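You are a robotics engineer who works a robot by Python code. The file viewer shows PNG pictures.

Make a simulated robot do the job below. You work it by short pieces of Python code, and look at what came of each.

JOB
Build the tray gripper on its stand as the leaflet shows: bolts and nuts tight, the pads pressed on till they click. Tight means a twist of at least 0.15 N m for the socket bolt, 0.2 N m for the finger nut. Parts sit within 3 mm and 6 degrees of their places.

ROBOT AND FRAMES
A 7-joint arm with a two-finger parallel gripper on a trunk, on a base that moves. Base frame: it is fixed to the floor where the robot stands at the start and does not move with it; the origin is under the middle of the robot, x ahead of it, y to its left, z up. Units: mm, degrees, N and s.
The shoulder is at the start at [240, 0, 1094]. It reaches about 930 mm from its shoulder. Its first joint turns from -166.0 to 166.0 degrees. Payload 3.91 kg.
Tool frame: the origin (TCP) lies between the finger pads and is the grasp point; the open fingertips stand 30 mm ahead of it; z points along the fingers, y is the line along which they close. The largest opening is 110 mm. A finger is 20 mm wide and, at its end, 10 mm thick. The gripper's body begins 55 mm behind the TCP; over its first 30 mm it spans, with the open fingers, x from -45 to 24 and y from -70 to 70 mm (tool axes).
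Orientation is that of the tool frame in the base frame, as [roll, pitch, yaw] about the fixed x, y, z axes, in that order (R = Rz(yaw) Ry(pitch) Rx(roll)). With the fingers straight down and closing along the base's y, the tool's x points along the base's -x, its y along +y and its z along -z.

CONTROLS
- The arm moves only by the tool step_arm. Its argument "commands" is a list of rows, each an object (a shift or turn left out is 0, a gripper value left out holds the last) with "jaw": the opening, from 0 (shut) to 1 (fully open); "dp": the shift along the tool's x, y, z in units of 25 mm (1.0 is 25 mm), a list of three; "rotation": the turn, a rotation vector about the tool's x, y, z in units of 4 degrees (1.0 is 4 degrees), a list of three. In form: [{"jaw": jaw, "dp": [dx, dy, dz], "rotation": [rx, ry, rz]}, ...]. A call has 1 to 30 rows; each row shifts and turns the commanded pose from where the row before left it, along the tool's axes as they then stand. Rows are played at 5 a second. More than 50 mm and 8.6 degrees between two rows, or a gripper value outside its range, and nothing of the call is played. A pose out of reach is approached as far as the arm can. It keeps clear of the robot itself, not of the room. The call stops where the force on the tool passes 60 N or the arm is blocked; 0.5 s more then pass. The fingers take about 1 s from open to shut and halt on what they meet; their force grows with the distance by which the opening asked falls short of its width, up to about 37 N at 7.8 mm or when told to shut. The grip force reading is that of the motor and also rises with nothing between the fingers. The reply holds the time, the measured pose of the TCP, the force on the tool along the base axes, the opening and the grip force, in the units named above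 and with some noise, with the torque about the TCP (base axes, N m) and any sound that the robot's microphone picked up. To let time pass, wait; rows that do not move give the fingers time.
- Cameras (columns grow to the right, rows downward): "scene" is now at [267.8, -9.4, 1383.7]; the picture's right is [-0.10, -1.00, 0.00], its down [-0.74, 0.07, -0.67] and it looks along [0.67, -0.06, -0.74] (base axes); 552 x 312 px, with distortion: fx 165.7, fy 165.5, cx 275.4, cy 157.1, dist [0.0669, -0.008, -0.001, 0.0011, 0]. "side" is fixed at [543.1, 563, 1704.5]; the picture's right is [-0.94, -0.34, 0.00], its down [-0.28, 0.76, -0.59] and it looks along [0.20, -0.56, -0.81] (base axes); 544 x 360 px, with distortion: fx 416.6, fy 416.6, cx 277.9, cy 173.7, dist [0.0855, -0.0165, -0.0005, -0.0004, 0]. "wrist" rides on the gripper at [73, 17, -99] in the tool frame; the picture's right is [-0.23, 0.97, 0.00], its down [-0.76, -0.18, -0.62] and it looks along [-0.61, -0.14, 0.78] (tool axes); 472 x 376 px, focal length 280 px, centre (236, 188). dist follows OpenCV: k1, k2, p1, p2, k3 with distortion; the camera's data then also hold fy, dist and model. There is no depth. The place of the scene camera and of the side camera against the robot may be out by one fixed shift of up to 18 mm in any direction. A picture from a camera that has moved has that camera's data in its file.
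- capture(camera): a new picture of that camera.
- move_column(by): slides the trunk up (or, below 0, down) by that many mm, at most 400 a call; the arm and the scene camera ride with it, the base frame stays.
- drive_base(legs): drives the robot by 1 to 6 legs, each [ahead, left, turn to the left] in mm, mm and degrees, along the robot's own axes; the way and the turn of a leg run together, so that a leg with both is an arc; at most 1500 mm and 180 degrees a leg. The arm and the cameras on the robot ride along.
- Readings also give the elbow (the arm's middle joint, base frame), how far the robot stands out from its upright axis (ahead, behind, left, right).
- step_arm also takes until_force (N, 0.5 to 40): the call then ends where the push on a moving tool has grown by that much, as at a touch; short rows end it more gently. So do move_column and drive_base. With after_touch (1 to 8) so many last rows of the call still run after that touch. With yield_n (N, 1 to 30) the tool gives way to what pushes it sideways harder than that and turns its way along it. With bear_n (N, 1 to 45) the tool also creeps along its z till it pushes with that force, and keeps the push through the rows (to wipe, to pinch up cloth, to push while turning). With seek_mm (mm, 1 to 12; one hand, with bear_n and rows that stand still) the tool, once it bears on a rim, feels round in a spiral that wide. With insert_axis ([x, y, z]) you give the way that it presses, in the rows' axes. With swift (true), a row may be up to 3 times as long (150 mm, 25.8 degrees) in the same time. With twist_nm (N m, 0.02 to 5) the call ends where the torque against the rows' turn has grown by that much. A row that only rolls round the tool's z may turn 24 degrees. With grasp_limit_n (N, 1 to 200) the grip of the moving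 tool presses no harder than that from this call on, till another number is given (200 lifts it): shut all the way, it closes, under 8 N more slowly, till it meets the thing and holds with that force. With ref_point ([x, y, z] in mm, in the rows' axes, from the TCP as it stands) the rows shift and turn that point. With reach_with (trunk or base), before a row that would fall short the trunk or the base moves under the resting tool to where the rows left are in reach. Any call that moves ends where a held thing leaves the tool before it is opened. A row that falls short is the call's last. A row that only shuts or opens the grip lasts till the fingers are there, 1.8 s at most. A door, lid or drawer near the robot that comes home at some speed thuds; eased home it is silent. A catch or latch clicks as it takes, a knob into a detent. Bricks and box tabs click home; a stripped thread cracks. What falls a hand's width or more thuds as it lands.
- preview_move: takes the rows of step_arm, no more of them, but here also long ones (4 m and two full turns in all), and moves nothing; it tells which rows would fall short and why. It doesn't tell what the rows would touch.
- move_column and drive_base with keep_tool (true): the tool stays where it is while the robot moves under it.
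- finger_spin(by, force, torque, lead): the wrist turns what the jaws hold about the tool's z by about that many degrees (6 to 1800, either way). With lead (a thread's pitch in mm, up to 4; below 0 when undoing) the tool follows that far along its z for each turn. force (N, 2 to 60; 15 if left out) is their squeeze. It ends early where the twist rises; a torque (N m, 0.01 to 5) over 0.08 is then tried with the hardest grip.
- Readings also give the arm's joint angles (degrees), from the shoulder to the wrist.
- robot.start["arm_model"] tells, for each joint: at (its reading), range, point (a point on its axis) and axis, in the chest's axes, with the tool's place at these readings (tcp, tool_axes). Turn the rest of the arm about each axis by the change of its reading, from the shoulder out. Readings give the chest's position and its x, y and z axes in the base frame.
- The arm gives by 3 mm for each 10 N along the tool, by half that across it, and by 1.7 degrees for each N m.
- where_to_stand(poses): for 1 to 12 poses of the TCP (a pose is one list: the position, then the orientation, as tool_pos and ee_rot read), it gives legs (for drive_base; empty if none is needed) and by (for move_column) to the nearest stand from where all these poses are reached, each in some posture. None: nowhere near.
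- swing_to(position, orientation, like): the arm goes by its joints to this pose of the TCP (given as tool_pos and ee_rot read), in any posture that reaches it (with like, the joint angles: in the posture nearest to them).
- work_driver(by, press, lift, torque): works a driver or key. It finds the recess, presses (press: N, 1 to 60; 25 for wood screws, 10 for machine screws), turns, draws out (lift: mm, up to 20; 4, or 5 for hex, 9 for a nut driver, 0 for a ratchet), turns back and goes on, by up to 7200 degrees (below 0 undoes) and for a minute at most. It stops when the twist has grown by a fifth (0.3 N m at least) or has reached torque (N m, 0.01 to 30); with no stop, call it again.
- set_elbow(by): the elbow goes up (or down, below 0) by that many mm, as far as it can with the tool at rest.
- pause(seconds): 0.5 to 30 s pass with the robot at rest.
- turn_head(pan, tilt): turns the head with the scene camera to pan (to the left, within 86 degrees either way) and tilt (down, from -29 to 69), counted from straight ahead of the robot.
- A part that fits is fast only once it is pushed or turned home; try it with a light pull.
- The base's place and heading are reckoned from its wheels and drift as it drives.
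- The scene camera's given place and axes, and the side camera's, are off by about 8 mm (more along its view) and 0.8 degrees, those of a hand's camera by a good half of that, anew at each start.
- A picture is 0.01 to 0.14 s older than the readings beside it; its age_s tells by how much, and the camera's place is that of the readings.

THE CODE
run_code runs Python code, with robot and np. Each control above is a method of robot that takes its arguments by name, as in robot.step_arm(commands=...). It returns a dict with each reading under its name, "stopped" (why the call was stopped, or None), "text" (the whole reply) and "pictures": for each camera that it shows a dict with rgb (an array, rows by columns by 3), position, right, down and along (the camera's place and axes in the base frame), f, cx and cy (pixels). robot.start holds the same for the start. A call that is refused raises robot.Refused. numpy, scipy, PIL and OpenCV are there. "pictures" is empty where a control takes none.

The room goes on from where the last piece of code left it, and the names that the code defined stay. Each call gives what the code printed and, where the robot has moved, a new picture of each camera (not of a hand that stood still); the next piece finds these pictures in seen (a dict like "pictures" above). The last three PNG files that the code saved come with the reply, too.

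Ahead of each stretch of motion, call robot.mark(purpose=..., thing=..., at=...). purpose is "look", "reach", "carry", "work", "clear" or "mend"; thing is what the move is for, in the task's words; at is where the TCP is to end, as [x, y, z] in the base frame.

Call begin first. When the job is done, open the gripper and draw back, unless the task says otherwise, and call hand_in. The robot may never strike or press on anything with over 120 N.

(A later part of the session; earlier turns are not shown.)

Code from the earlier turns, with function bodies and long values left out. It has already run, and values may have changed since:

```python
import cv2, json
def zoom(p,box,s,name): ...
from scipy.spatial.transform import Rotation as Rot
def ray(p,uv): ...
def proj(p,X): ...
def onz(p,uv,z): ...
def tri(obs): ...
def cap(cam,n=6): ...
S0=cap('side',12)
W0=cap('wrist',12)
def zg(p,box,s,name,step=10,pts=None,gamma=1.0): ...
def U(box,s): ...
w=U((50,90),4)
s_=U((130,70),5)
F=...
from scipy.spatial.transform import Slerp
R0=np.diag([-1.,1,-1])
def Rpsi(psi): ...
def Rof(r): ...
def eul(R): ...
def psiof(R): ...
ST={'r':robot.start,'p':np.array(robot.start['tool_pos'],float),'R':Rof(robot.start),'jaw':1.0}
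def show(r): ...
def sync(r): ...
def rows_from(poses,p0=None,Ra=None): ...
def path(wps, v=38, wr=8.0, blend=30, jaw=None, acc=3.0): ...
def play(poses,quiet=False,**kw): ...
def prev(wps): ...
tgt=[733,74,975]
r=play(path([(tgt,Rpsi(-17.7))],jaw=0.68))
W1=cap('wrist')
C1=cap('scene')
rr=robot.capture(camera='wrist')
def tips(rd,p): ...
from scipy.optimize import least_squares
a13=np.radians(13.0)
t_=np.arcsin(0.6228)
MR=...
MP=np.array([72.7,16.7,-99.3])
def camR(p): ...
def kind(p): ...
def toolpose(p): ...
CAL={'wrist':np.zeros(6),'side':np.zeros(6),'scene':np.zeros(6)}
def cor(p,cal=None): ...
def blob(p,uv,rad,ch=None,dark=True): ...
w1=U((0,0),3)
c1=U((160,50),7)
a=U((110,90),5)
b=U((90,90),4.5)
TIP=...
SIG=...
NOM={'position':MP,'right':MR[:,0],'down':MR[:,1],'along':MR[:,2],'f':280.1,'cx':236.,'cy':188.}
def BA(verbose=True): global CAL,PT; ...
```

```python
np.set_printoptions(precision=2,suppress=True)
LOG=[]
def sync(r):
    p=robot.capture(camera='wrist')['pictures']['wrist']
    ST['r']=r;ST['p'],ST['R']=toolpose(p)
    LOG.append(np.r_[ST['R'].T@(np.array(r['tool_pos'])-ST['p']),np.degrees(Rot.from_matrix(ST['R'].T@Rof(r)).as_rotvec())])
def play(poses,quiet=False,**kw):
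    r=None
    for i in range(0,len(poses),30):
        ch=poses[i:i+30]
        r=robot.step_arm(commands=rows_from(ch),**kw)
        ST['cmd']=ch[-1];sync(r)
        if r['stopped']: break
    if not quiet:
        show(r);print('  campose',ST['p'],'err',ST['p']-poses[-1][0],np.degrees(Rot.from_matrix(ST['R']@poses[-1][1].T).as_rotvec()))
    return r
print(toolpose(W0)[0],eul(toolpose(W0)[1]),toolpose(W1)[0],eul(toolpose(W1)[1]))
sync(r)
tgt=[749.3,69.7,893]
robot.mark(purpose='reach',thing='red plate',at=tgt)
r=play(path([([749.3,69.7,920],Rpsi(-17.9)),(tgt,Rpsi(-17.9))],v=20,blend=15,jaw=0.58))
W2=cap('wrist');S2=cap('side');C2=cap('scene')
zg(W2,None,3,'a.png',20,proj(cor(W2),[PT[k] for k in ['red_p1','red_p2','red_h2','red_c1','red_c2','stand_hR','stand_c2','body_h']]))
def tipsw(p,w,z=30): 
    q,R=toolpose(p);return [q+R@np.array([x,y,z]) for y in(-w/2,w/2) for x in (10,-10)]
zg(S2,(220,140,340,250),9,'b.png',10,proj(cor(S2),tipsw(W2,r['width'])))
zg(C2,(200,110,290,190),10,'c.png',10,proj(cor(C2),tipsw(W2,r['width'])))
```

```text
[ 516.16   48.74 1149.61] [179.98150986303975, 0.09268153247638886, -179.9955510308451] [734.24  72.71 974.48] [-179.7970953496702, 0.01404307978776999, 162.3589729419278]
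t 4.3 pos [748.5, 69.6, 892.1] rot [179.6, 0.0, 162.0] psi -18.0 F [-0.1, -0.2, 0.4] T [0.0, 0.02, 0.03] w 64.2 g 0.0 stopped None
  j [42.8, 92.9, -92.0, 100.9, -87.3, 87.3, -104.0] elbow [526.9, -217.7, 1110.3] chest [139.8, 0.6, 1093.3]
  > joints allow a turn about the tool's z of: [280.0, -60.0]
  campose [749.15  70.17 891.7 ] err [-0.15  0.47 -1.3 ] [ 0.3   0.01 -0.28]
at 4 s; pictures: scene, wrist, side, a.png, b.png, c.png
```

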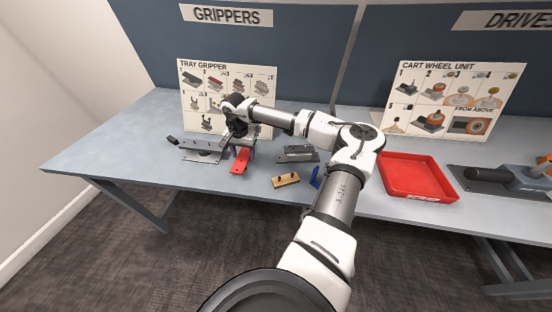

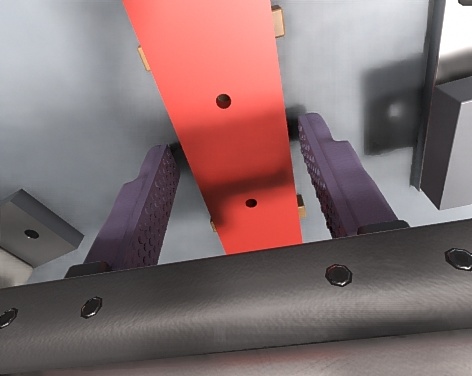

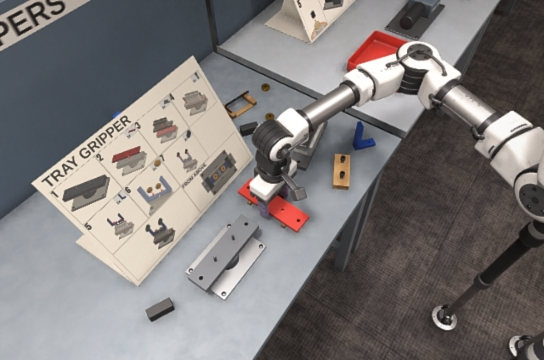

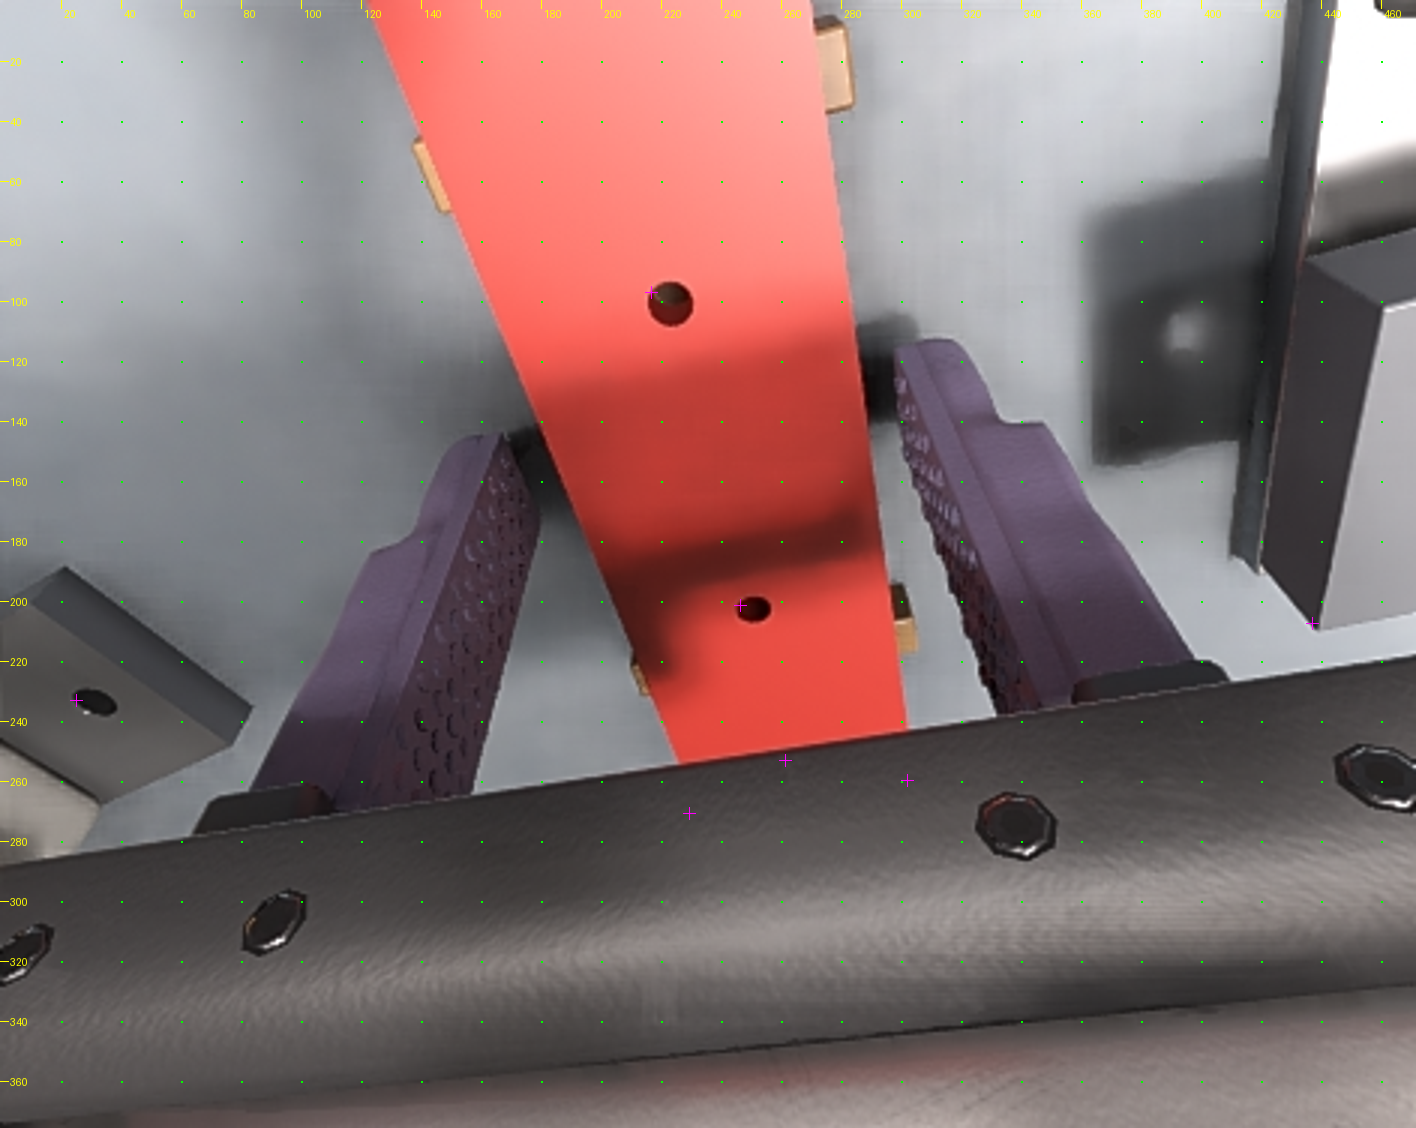

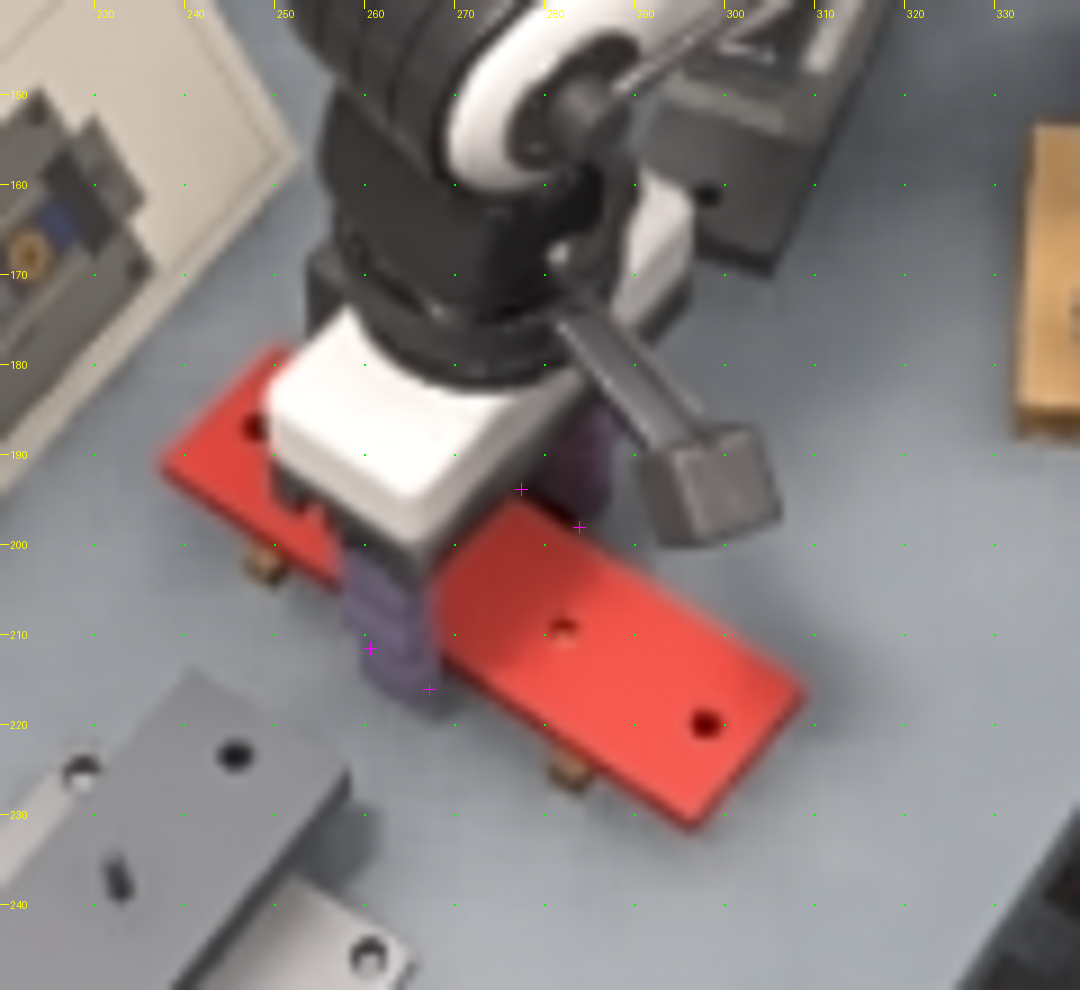

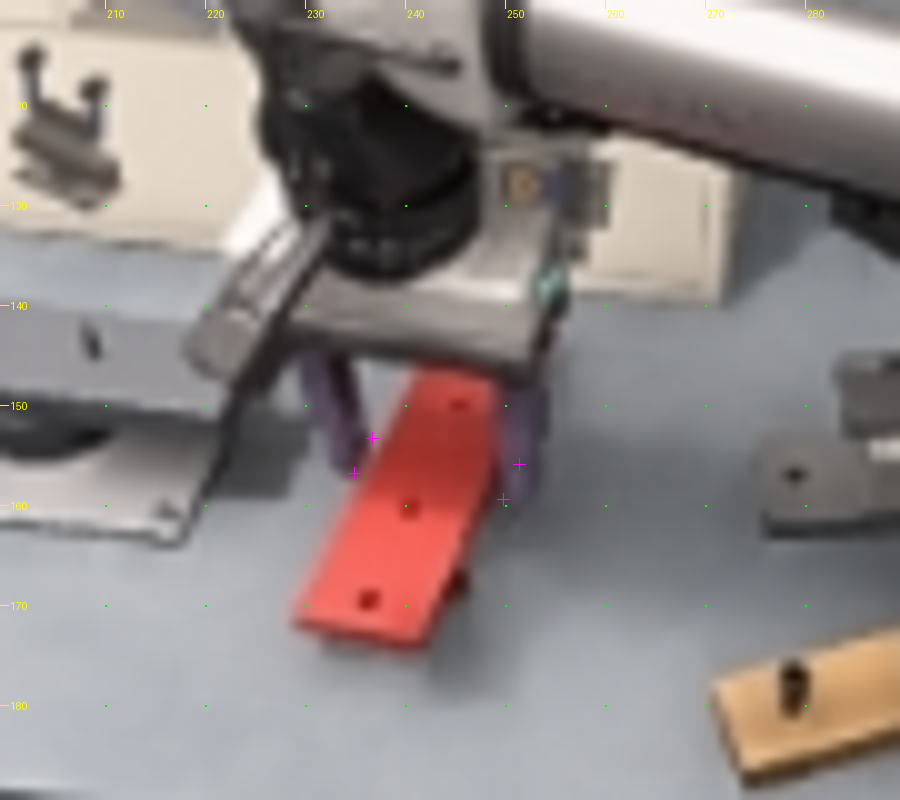

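```python
from scipy.sparse import lil_matrix
VE={}   # id(raw pic) -> per view pose error (world shift, world rotvec about TCP)
RD={id(W0):robot.start}
RD[id(W1)]={'tool_pos':[735.3,73.5,974.5],'ee_rot':[-179.7,0.1,162.5]};RD[id(W2)]=r
def vprior(p):
    if id(p) not in RD: return np.zeros(6)
    q,R=toolpose(p);rd=RD[id(p)]
    return 0.5*np.r_[np.array(rd['tool_pos'])-q,np.degrees(Rot.from_matrix(Rof(rd)@R.T).as_rotvec())]
def rv(e): return cv2.Rodrigues(np.radians(np.array(e,float)))[0]
def cor(p,cal=None,ve=None):
    p=p.get('raw',p);e=(cal or CAL)[kind(p)]
    if '_R' not in p: p['_R']=camR(p)
    R=p['_R'];pos=p['position'];q=dict(p);q['raw']=p
    if kind(p)=='wrist' and p is not NOM:
        v=(VE if ve is None else ve).get(id(p),None)
        if v is None: v=vprior(p)
        t=pos-R@MR.T@MP;D=rv(v[3:]);pos=t+v[:3]+D@(pos-t);R=D@R
        q['tcp']=t+v[:3];q['tR']=R@MR.T
    q['position']=pos+R@e[:3];R2=R@rv(e[3:])
    q['right'],q['down'],q['along']=R2.T;return q
CON=[]  # (keys, function of points -> residual)
def BA(verbose=True):
    global CAL,PT,VE
    ks=list(F);views={}
    for k in ks:
        for p,uv in F[k]:
            if kind(p)=='wrist': views[id(p)]=p
    vs=list(views);vp=[vprior(views[i]) for i in vs];o=18+6*len(vs)
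    x0=np.r_[CAL['wrist'],CAL['side'],CAL['scene'],np.concatenate([VE.get(i,vp[n]) for n,i in enumerate(vs)]),np.concatenate([tri([(cor(p),uv) for p,uv in F[k]])[0] for k in ks])]
    pics={}
    for i,k in enumerate(ks):
        for p,uv in F[k]: pics.setdefault(id(p),[p,[],[],[]]);e=pics[id(p)];e[1].append(i);e[2].append(uv);e[3].append(SIG.get(k,0.4))
    def res(x):
        cal={'wrist':x[:6],'side':x[6:12],'scene':x[12:18]};out=[x[:3]/[3,3,5],x[3:6]/.4,x[6:9]/12,x[9:12]/.7,x[12:15]/12,x[15:18]/.7]
        ve={i:x[18+6*n:24+6*n] for n,i in enumerate(vs)}
        for n,i in enumerate(vs): out.append((ve[i]-vp[n])/[.4,.4,.4,.12,.12,.12])
        X=x[o:].reshape(-1,3)
        for p,ii,uv,sg in pics.values():
            out.append(((proj(cor(p,cal,ve),X[ii])-uv)/np.array(sg)[:,None]).ravel())
        n=cor(NOM,cal)
        out.append((proj(n,[[xx,sy*wd/2,30] for wd,(xx,sy),uv in TIP])-[t[2] for t in TIP]).ravel()/1.0)
        for kk,fn in CON: out.append(np.atleast_1d(fn(*[X[ks.index(k)] for k in kk])))
        return np.concatenate(out)
    s=least_squares(res,x0,loss='soft_l1',f_scale=2,max_nfev=25);x=s.x
    CAL={'wrist':x[:6],'side':x[6:12],'scene':x[12:18]};PT={k:x[o+3*i:o+3+3*i] for i,k in enumerate(ks)}
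    VE={i:x[18+6*n:24+6*n] for n,i in enumerate(vs)}
    print(CAL,s.cost,np.sqrt(np.diag(np.linalg.inv(s.jac.T@s.jac)))[:6])
    for n,i in enumerate(vs[-4:]): print(' view',VE[i],vp[len(vs)-len(vs[-4:])+n])
    for k in ks:
        if verbose is True or any(k.startswith(v) for v in verbose): print(k,PT[k].round(1),[round(float(np.linalg.norm(proj(cor(p),PT[k])[0]-uv)),1) for p,uv in F[k]])
    if verbose is True: print([(proj(cor(NOM),[xx,sy*wd/2,30])[0]-uv).round(1) for wd,(xx,sy),uv in TIP])
F['red_p1'].append((W2,blob(W2,w1(670,303),12,0)));F['red_p2'].append((W2,blob(W2,w1(753,609),9,0)))
F['body_h'].append((W2,blob(W2,w1(95,702),11)));F['stand_c2'].append((W2,w1(1319,630)));F['stand_c1'].append((W2,w1(1383,309)))
F['red_h2']=[o for o in F['red_h2'] if kind(o[0])!='scene']
F['body_c1']=[(W0,w(593,356)),(W1,w1(249,430)),(W2,w1(32,601))]
F['body_c1b']=[(W0,w(594,341)),(W1,w1(264,417)),(W2,w1(65,566))]
SIG['body_c1']=SIG['body_c1b']=0.8
CON+=[(('red_h1','red_p1','red_p2','red_h2','red_c1','red_c2'),lambda *X:(np.array(X)[:,2]-np.mean(X,0)[2])/0.2),
      (('stand_hR','stand_hL','stand_c1','stand_c2'),lambda *X:(np.array(X)[:,2]-np.mean(X,0)[2])/0.2)]
import time;t0=time.time();BA();print(time.time()-t0)
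```

```text
{'wrist': array([ 0.34, -2.46,  7.09, -0.3 ,  0.16,  0.15]), 'side': array([-7.48, -2.59, -7.7 ,  0.11, -0.4 ,  0.06]), 'scene': array([ 0.1 ,  2.39, 12.34, -0.15,  0.68, -0.2 ])} 16.397200064079787 [0.47 0.43 0.54 0.16 0.15 0.18]
 view [-0.28 -0.06 -0.06 -0.03  0.05 -0.08] [-0.23  0.03 -0.06 -0.01 -0.   -0.  ]
 view [ 1.31  0.54 -0.11  0.02 -0.11  0.1 ] [ 0.53  0.39  0.01 -0.06 -0.03  0.07]
 view [-1.   -0.34  0.33 -0.02 -0.07  0.12] [-0.33 -0.28  0.2   0.04 -0.06  0.09]
red_h1 [679.5  93.4 867.6] [0.1, 0.1, 0.1]
red_p1 [723.4  79.2 867.6] [0.2, 0.2, 0.1, 0.2, 0.1]
red_p2 [780.3  61.  867.6] [0.2, 0.1, 0.2, 0.3, 0.2]
red_h2 [824.4  46.9 867.6] [0.3, 0.1, 0.1]
stand_hR [781.5 158.8 897.4] [0.2, 0.1, 0.1, 0.1]
stand_hL [819.4 306.  897.4] [0.1, 0.2]
stand_pinR_base [793.2 203.4 897.6] [0.1, 0.2, 0.1]
stand_footR [739.2 179.7 856.6] [0.3, 0.1, 0.5]
body_h [735.9 -78.1 858.9] [0.1, 0.1, 0.1, 0.1, 0.1]
stud1top [ 733.6 -128.5  927.2] [0.7, 0.2, 0.5, 0.4]
stud2top [ 732.8 -178.   925.7] [0.2, 0.3, 0.2]
fing_h [ 581.1 -208.9  855. ] [0.1, 0.0, 0.1]
fing_top [ 611.3 -187.6  934.1] [0.1, 0.4, 0.3]
bolt1 [618.3 -62.8 881.2] [0.0, 0.2, 0.3]
bolt2 [ 629.3 -112.1  881.2] [0.1, 0.0, 0.3]
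nut1 [ 864.7 -205.   860.6] [0.2, 0.0, 0.4]
nut2 [ 920.3 -315.7  859.9] [0.0, 0.0]
pad1 [ 899.2 -138.   871.6] [0.1, 0.1]
pad2 [878.1 380.8 871.6] [0.1, 0.1]
keybend [ 993.3 -191.8  868. ] [0.2, 0.3]
keyend [ 957.9 -272.6  864.8] [0.0, 0.1]
leaf_BR [855.1 -57.4 850.6] [0.5, 0.6, 0.3, 0.2]
red_c1 [829.8  19.  867.6] [0.1, 0.2, 0.1]
red_c2 [844.8  66.6 867.6] [0.2, 0.0, 0.1]
stand_c1 [754.  151.3 897.3] [0.6, 0.4, 0.3, 0.2]
stand_c2 [802.  139.4 897.4] [0.3, 0.3, 0.1, 0.1]
stand_pinL_base [807.1 262.  900.8] [0.1, 0.2]
body_c1 [710.9 -61.4 859.3] [0.3, 1.1, 0.7]
body_c1b [711.5 -63.2 847.3] [0.1, 0.2, 0.1]
[array([ 0.1, -0.6]), array([0.8, 1. ]), array([-0.9, -0.2]), array([0.1, 0.4]), array([-0.3, -0.4]), array([0.3, 0.2]), array([ 0.4, -0.5]), array([-0.4,  0.2])]
0.7012348175048828
at 4 s; pictures: none, as the robot has not moved
```

```python
def grip(j,n=1,**kw):
    r=robot.step_arm(commands=[{'jaw':j}]*n,**kw);sync(r);show(r);return r
def look(n=5):
    p=cap('wrist',n);RD[id(p)]=ST['r'];KEEP.append(p);return p
KEEP=[]
r=grip(0)
W3=look();print(toolpose(W3)[0],eul(toolpose(W3)[1]))
zg(W3,None,3,'a.png',20)
```

```text
t 5.5 pos [748.5, 69.5, 892.2] rot [179.6, 0.0, 162.0] psi -18.0 F [-0.2, -1.6, 0.2] T [0.02, 0.0, 0.0] w 49.0 g 37.1 stopped None
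  j [42.8, 92.9, -92.0, 100.9, -87.3, 87.3, -104.0] elbow [528.5, -218.5, 1113.1] chest [139.8, 0.6, 1093.3]
  > mean force: [0.15, 0.03, 0.2]
  > joints allow a turn about the tool's z of: [280.0, -60.0]
[749.17  70.08 891.7 ] [179.69883154698078, -0.08592130720907476, 161.804338668058]
at 6 s; pictures: scene, wrist, side, a.png
```

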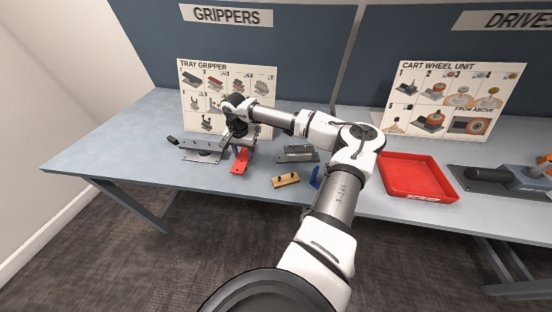

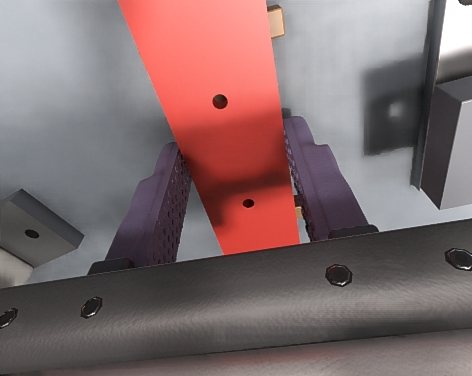

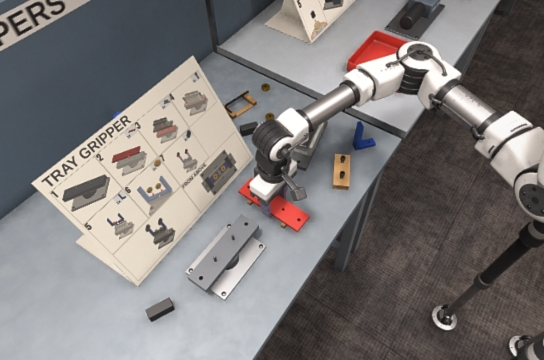

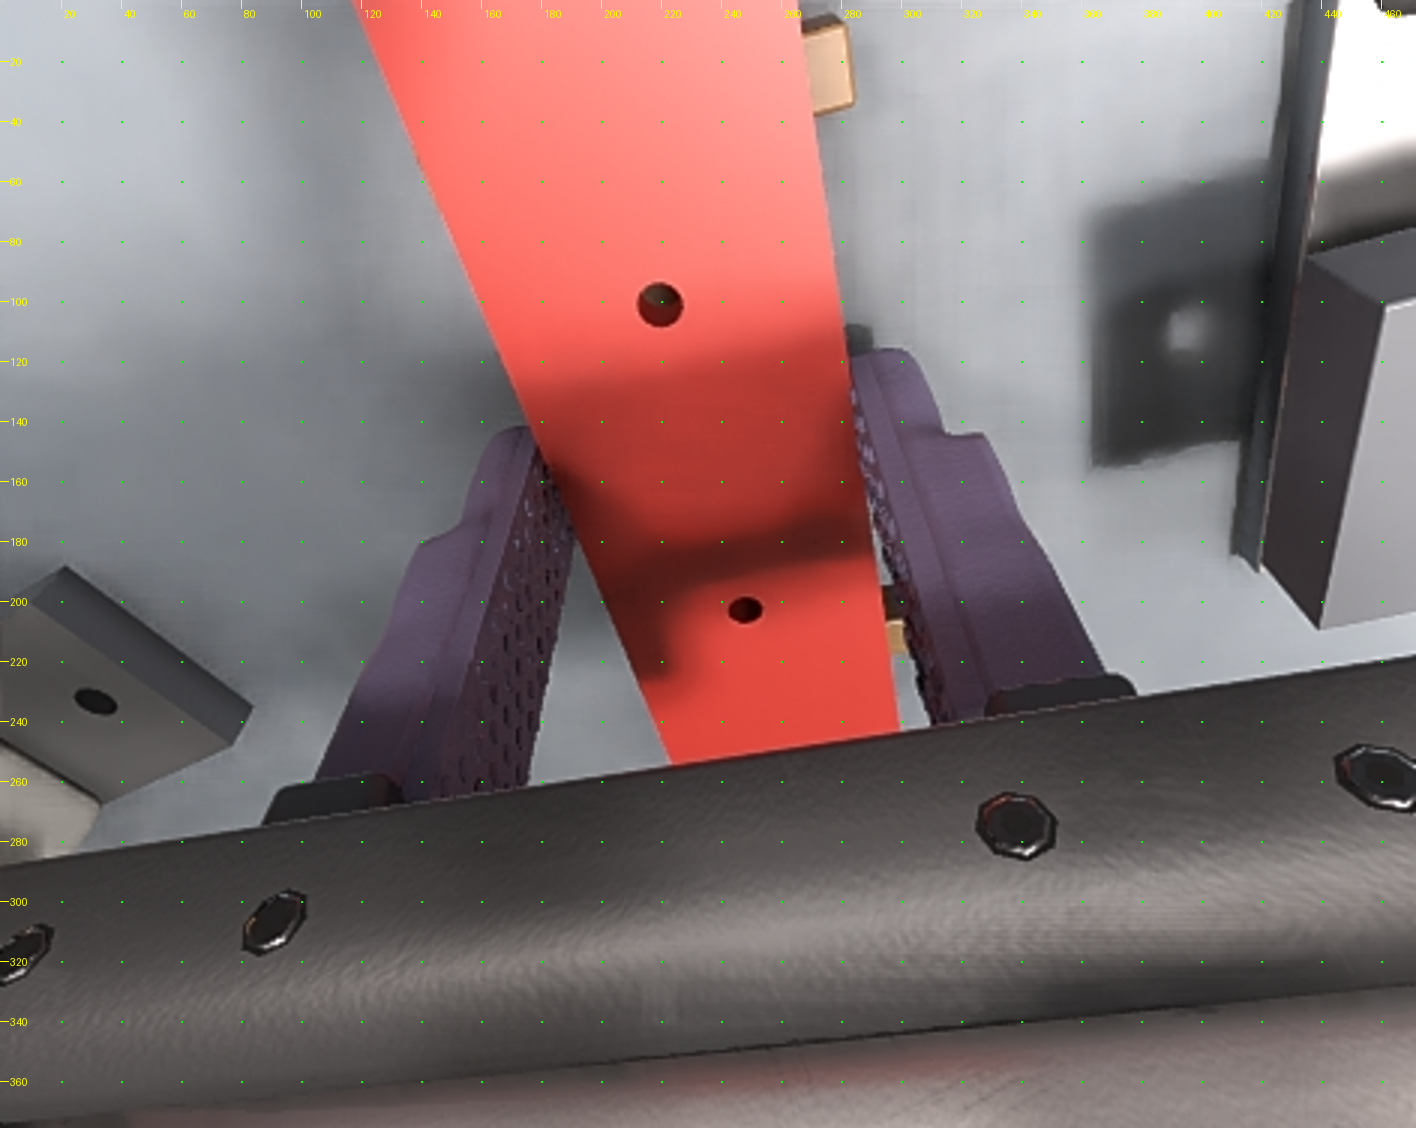

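```python
def sync(r):
    p=robot.capture(camera='wrist')['pictures']['wrist'];q,R=toolpose(p)
    ST['r']=r;ST['cam']=q;ST['p']=(q+np.array(r['tool_pos']))/2;ST['R']=Rot.from_matrix([R,Rof(r)]).mean().as_matrix()
    LOG.append(np.r_[R.T@(np.array(r['tool_pos'])-q),np.degrees(Rot.from_matrix(R.T@Rof(r)).as_rotvec())])
sync(r)
TA=np.radians(-14.4);uu=np.array([np.cos(TA),np.sin(TA),0]);vv=np.array([-np.sin(TA),np.cos(TA),0]);Z=np.array([0,0,1.])
SC=np.array([800.4,232.4,0])
tgt=SC-36*uu+958*Z
robot.mark(purpose='carry',thing='red plate',at=tgt.tolist())
p=ST['p']
r=play(path([(p+[0,0,35],ST['R']),(p+[-3,10,85],Rpsi(-35)),(SC-40*uu-30*vv+975*Z,Rpsi(-96)),(tgt,Rpsi(-104.4))],v=28,wr=7,blend=25))
W4=look();S4=cap('side');C4=cap('scene');print(LOG)
zg(W4,None,3,'a.png',20,proj(cor(W4),[PT[k] for k in PT if k.startswith('stand')]))
```

```text
t 9.2 pos [765.3, 244.3, 959.9] rot [179.7, 0.3, 75.9] psi -104.1 F [-0.2, -1.9, -0.1] T [0.0, -0.01, -0.01] w 49.0 g 36.8 stopped None
  j [17.2, 102.6, -93.7, 83.9, -77.2, 88.0, -9.9] elbow [587.1, -72.4, 1170.2] chest [139.8, 0.6, 1093.3]
  > joints allow a turn about the tool's z of: [190.0, -160.0]
  campose [764.95 244.39 959.01] err [-0.58  3.04  1.01] [-0.34 -0.15  0.24]
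[array([-0.77,  1.07, -0.03,  0.1 , -0.09, -0.14]), array([ 0.44, -0.74, -0.41, -0.12, -0.1 , -0.18]), array([ 0.46, -0.75, -0.5 , -0.1 , -0.08, -0.2 ]), array([ 0.46, -0.75, -0.5 , -0.1 , -0.08, -0.2 ]), array([-0.01,  0.73, -1.78, -0.14, -0.01, -0.13])]
at 9 s; pictures: scene, wrist, side, a.png
```

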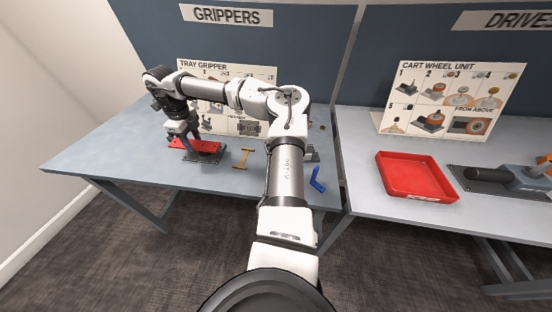

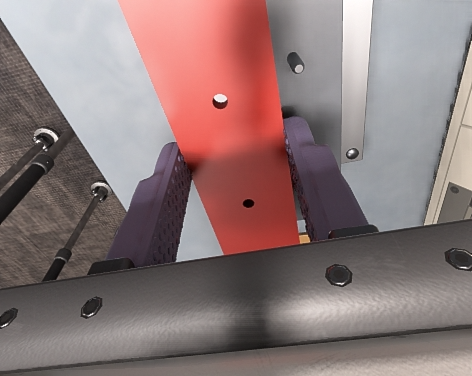

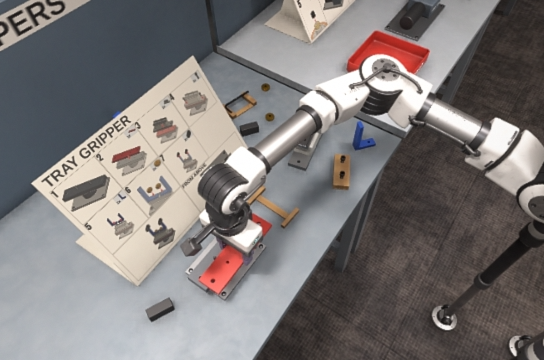

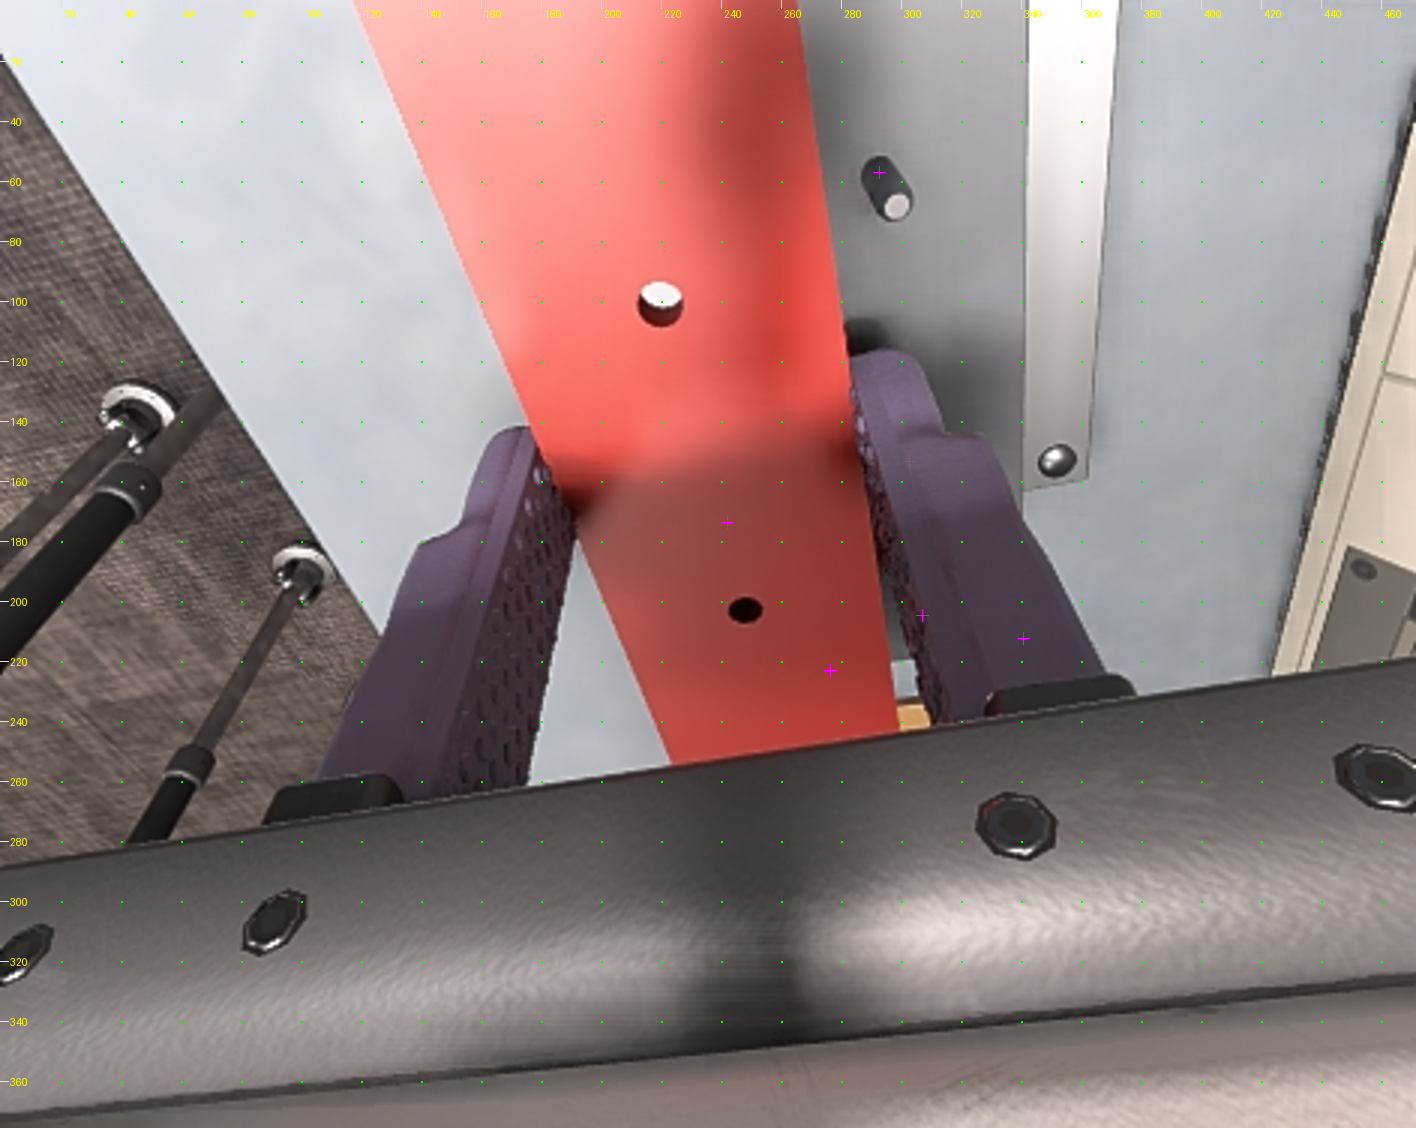

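```python
F['stand_pinL_base'].append((W4,w1(879,175)));SIG['stand_pinL_base']=SIG['stand_pinR_base']=0.8
F['stand_footBR']=[(W4,w1(1057,460)),(S0,s_(496,777))];SIG['stand_footBR']=1.
CON+=[(('stand_hR','stand_hL','stand_pinR_base','stand_pinL_base','red_h1','red_h2','red_p1','red_p2'),
  lambda a,b,c,d,e,f,g,h:np.r_[(c-((a+b)/2+(a-b)/2*np.linalg.norm(g-h)/np.linalg.norm(e-f))),(d-((a+b)/2-(a-b)/2*np.linalg.norm(g-h)/np.linalg.norm(e-f))),np.linalg.norm(a-b)-np.linalg.norm(e-f)]/0.2)]
BA(['stand','red'])
def edge(p,a,b,n=20,h=4,ch=None):
    from scipy.ndimage import map_coordinates
    g=p['rgb'].astype(float);a=np.array(a,float);b=np.array(b,float);d=(b-a)/np.linalg.norm(b-a);nn=np.array([-d[1],d[0]]);out=[]
    ss=np.arange(-h,h+.01,.25)
    for t in np.linspace(0,1,n):
        q=a+t*(b-a);xy=q+ss[:,None]*nn
        pr=np.stack([map_coordinates(g[...,c],[xy[:,1],xy[:,0]],order=1) for c in range(3)],1)
        gr=np.linalg.norm(np.gradient(pr,axis=0),axis=1);wt=np.clip(gr-0.5*gr.max(),0,None)
        out.append(q+nn*(wt@ss)/wt.sum())
    return np.array(out)
def line(p,pts,z):
    X=np.array([onz(p,q,z) for q in pts]);m=X.mean(0);d=np.linalg.svd(X-m)[2][0]
    if d@(X[-1]-X[0])<0:d=-d
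    return m,np.degrees(np.arctan2(d[1],d[0])),np.std((X-m)@np.array([-d[1],d[0],0]))
c2=cor(W2);zt=(c2['tR'].T@((PT['red_p1']+PT['red_p2'])/2-c2['tcp']))[2];print('plate top in tool',zt)
N=cor(NOM);h1=onz(N,w1(660.5,304.5),zt);h2=onz(N,blob(W4,w1(745,610),9,0),zt);print(h1,h2,np.linalg.norm(h1-h2))
print(line(N,edge(W4,w1(357,10),w1(520,400)),zt),line(N,edge(W4,w1(799,10),w1(843,320)),zt))
c4=cor(W4);print('stand edge',line(c4,edge(W4,w1(1029,10),w1(1024,440)),PT['stand_hR'][2]))
pb=onz(c4,w1(879,175),PT['stand_hR'][2]);print(pb,[onz(c4,w1(897,206),z) for z in (910,912,914,916)])
print(c4['tcp'],eul(c4['tR']))
zg(W4,(200,40,320,120),10,'a.png',10)
```

```text
{'wrist': array([ 0.29, -2.42,  6.99, -0.29,  0.17,  0.13]), 'side': array([-7.31, -2.91, -6.49,  0.09, -0.39,  0.01]), 'scene': array([-0.4 ,  2.  , 12.76, -0.18,  0.71, -0.23])} 17.18315236714937 [0.46 0.44 0.52 0.16 0.15 0.17]
 view [-0.25 -0.07 -0.08 -0.04  0.04 -0.08] [-0.23  0.03 -0.06 -0.01 -0.   -0.  ]
 view [ 1.2   0.5  -0.17  0.   -0.09  0.1 ] [ 0.53  0.39  0.01 -0.06 -0.03  0.07]
 view [-1.15 -0.35  0.42 -0.02 -0.07  0.11] [-0.33 -0.28  0.2   0.04 -0.06  0.09]
 view [ 0.42 -0.03  0.89 -0.02 -0.07  0.07] [ 0.35 -0.09  0.89 -0.02 -0.07  0.06]
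red_h1 [679.2  93.4 868.1] [0.0, 0.1, 0.2]
red_p1 [723.   79.3 868.1] [0.1, 0.2, 0.1, 0.2, 0.1]
red_p2 [779.8  61.1 868.1] [0.1, 0.1, 0.2, 0.3, 0.2]
red_h2 [823.8  47.  868.1] [0.3, 0.1, 0.1]
stand_hR [781.  158.6 897.9] [0.2, 0.1, 0.1, 0.1]
stand_hL [818.7 305.7 897.9] [0.1, 0.2]
stand_pinR_base [792.4 203.3 897.9] [0.1, 0.2, 0.1]
stand_footR [738.7 179.6 857.1] [0.3, 0.1, 0.5]
red_c1 [829.2  19.2 868.1] [0.1, 0.2, 0.0]
red_c2 [844.2  66.7 868.1] [0.2, 0.1, 0.1]
stand_c1 [753.6 151.2 897.8] [0.6, 0.5, 0.3, 0.2]
stand_c2 [801.4 139.4 897.9] [0.3, 0.3, 0.0, 0.0]
stand_pinL_base [807.2 261.  897.9] [0.2, 0.7, 0.2]
stand_footBR [828.7 153.8 852.4] [0.2, 0.6]
plate top in tool 24.057127929151083
[26.92 -0.28 24.06] [-33.03  -0.08  24.06] 59.95104743492376
(array([ 45.27, -25.33,  24.06]), np.float64(179.78255354037896), np.float64(0.060352052452515764)) (array([39.29, 24.54, 24.06]), np.float64(179.56064575681094), np.float64(0.032197955502341315))
stand edge (array([827.16, 238.88, 897.86]), np.float64(-104.44650513544636), np.float64(0.12076683005544138))
[807.22 260.92 897.86] [array([807.46, 258.99, 910.  ]), array([807.32, 259.7 , 912.  ]), array([807.19, 260.41, 914.  ]), array([807.05, 261.12, 916.  ])]
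[765.01 244.45 959.01] [179.76070090762693, 0.2912587132321428, 75.8429951360607]
at 9 s; pictures: a.png
```

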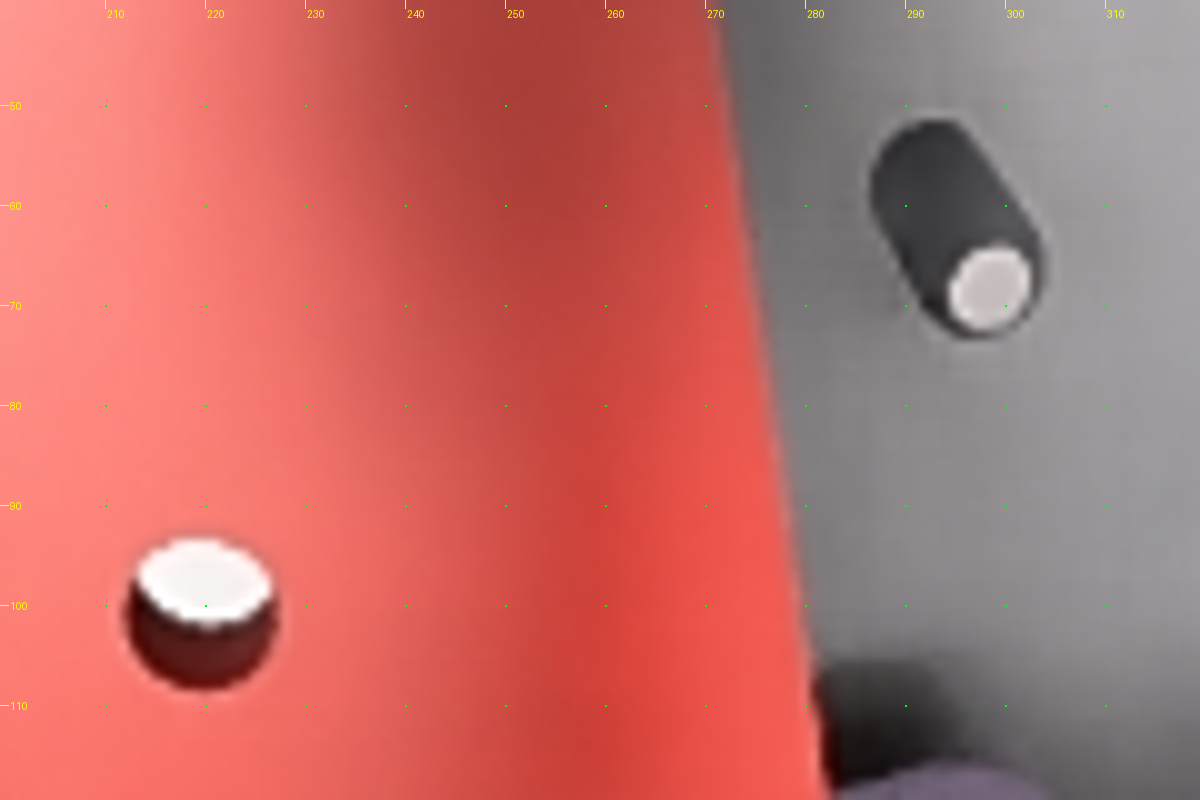

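```python
SC=np.array([799.8,232.15,0])
tgt=SC+3.05*vv+0.2*uu+950*Z;RS=Rpsi(-104.67)
robot.mark(purpose='carry',thing='red plate',at=(tgt-22*Z).tolist())
r=play(path([(tgt+5*Z,RS),(tgt,RS)],v=14,blend=6))
W5=look();c5=cor(W5)
print(blob(W5,proj(c5,PT['stand_footBR'])[0],9),proj(c5,PT['stand_footBR']))
zg(W5,None,3,'a.png',20,proj(c5,[PT[k] for k in PT if k.startswith('stand')]+[PT['stand_pinL_base']+17*Z]))
```

```text
t 10.7 pos [800.6, 232.1, 949.2] rot [-179.9, -0.1, 75.4] psi -104.6 F [-0.1, 0.1, -1.0] T [0.0, 0.02, -0.03] w 49.0 g 37.3 stopped None
  j [15.9, 101.0, -94.8, 76.5, -78.1, 87.8, -15.5] elbow [592.1, -63.4, 1159.4] chest [139.9, 0.6, 1093.3]
  > joints allow a turn about the tool's z of: [200.0, -150.0]
  campose [800.9  232.05 948.76] err [ 0.15 -3.01 -1.24] [ 0.16  0.08 -0.  ]
(np.float64(310.88018433179724), np.float64(181.1022465437788)) [[310.2  165.99]]
at 11 s; pictures: scene, wrist, side, a.png
```

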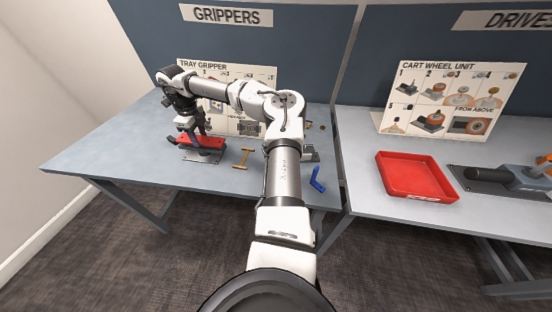

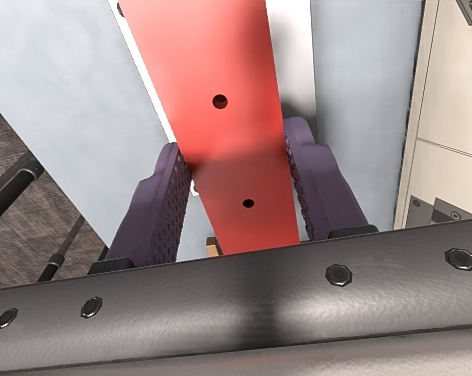

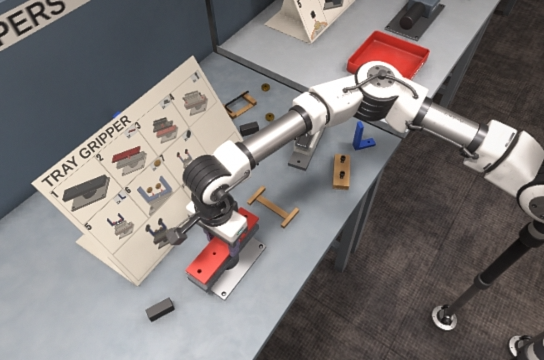

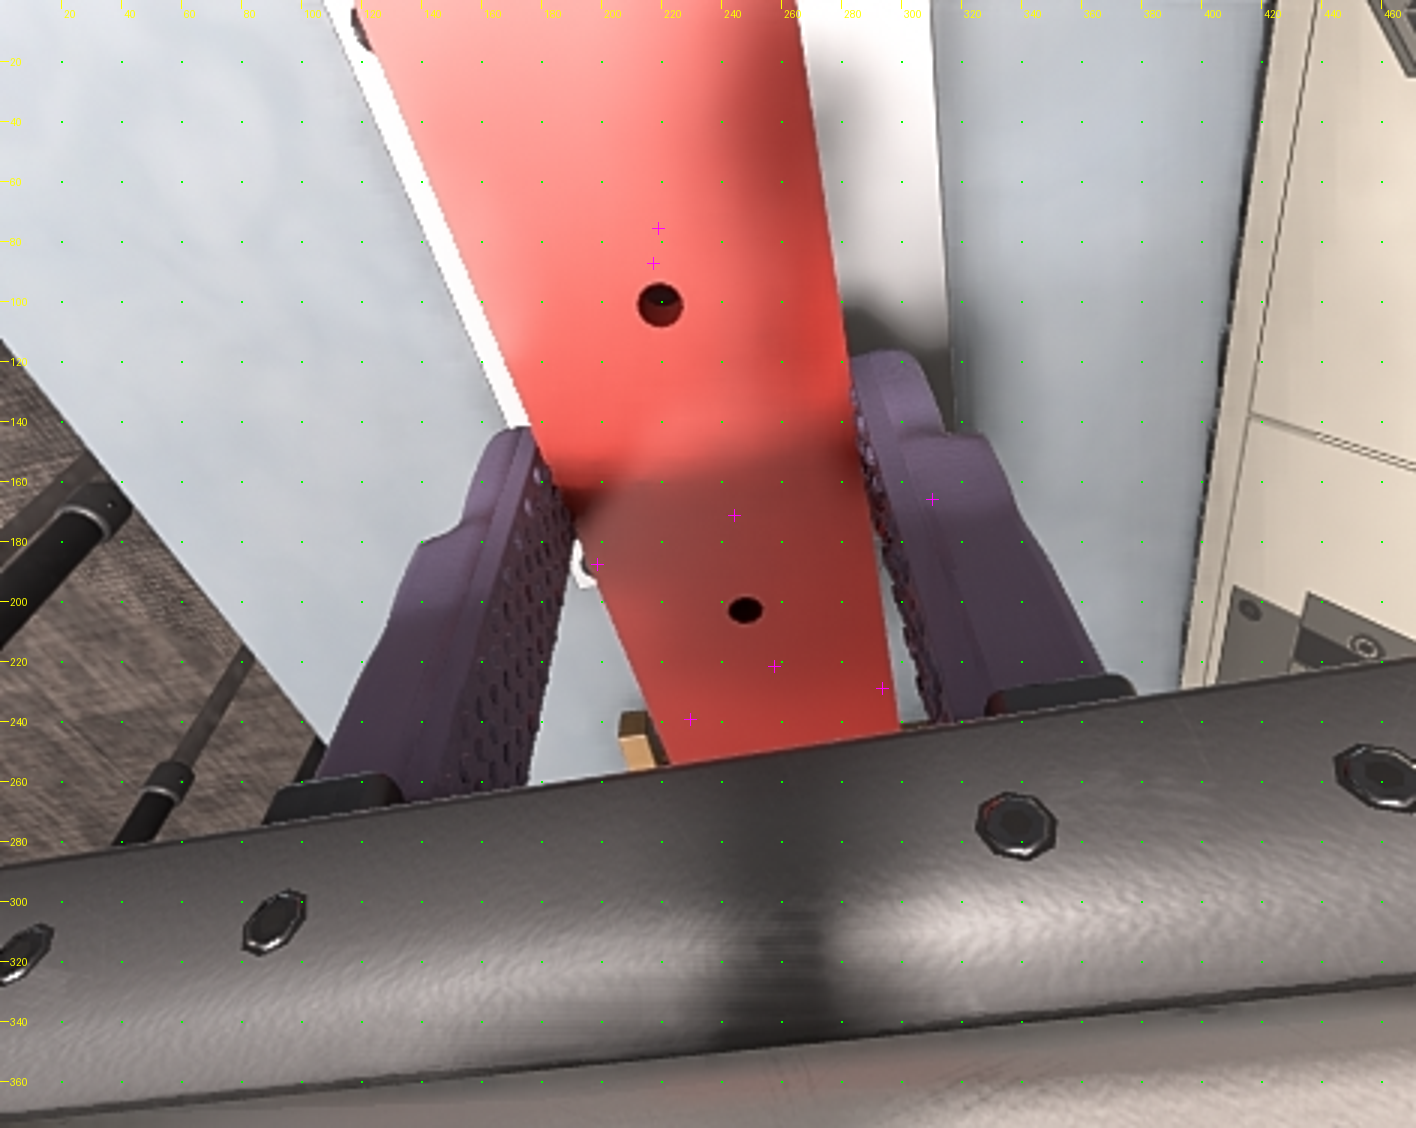

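```python
CH={'p':ST['p'].copy(),'R':ST['R'].copy()}   # chained command pose
def chain(rows):
    for w_ in rows:
        CH['p']=CH['p']+CH['R']@np.array(w_.get('dp',[0,0,0]))*25;CH['R']=CH['R']@rv(np.array(w_.get('rotation',[0,0,0]))*4)
def play(poses,quiet=False,**kw):
    r=None;rows=rows_from(poses)
    for i in range(0,len(poses),30):
        r=robot.step_arm(commands=rows[i:i+30],**kw);chain(rows[i:i+30])
        if r['stopped']: break
    sync(r)
    if not quiet:
        show(r);print('  pose',ST['p'],'err',ST['p']-poses[-1][0],np.degrees(Rot.from_matrix(ST['R']@poses[-1][1].T).as_rotvec()),'vs chain',ST['p']-CH['p'],np.degrees(Rot.from_matrix(ST['R']@CH['R'].T).as_rotvec()))
    return r
r=play(path([(tgt-3*Z,RS)],v=3))
```

```text
t 11.7 pos [800.7, 234.6, 949.1] rot [-179.9, -0.1, 75.4] psi -104.6 F [0.4, -1.1, -0.1] T [0.01, -0.04, 0.0] w 49.0 g 37.1 stopped None
  j [15.4, 100.9, -94.9, 76.2, -78.1, 87.8, -15.3] elbow [588.6, -57.2, 1159.8] chest [139.9, 0.6, 1093.3]
  > joints allow a turn about the tool's z of: [190.0, -150.0]
  pose [800.22 234.99 947.77] err [-0.53 -0.06  0.77] [0.19 0.07 0.01] vs chain [-0.53 -0.06  0.77] [0.19 0.07 0.01]
at 12 s; pictures: scene, wrist, side
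```

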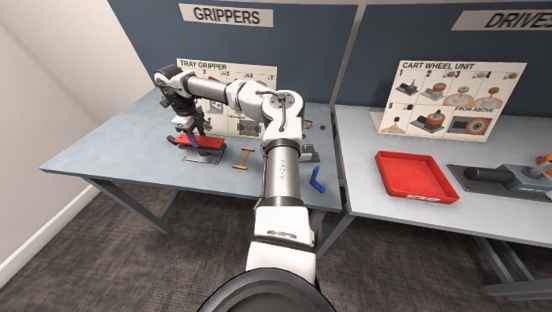

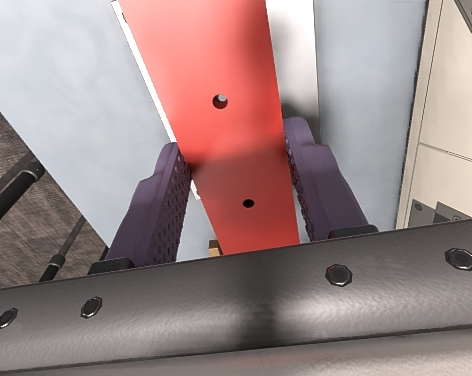

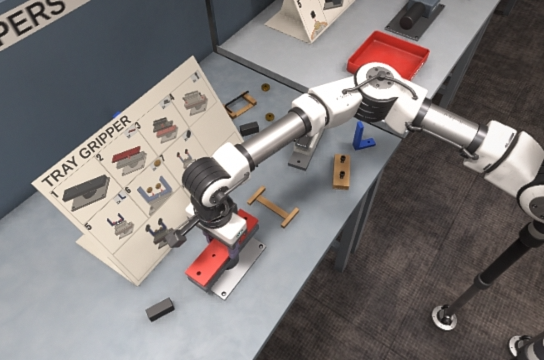

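```python
W6=look();c6=cor(W6)
zg(W6,(195,80,245,120),20,'a.png',5,np.r_[proj(c6,[PT['stand_pinL_base']+17*Z]),proj(N,[h1+[0,0,k] for k in (0,6,9)])])
print(ST['cam'])
```

```text
[799.73 235.39 946.44]
at 12 s; pictures: a.png
```

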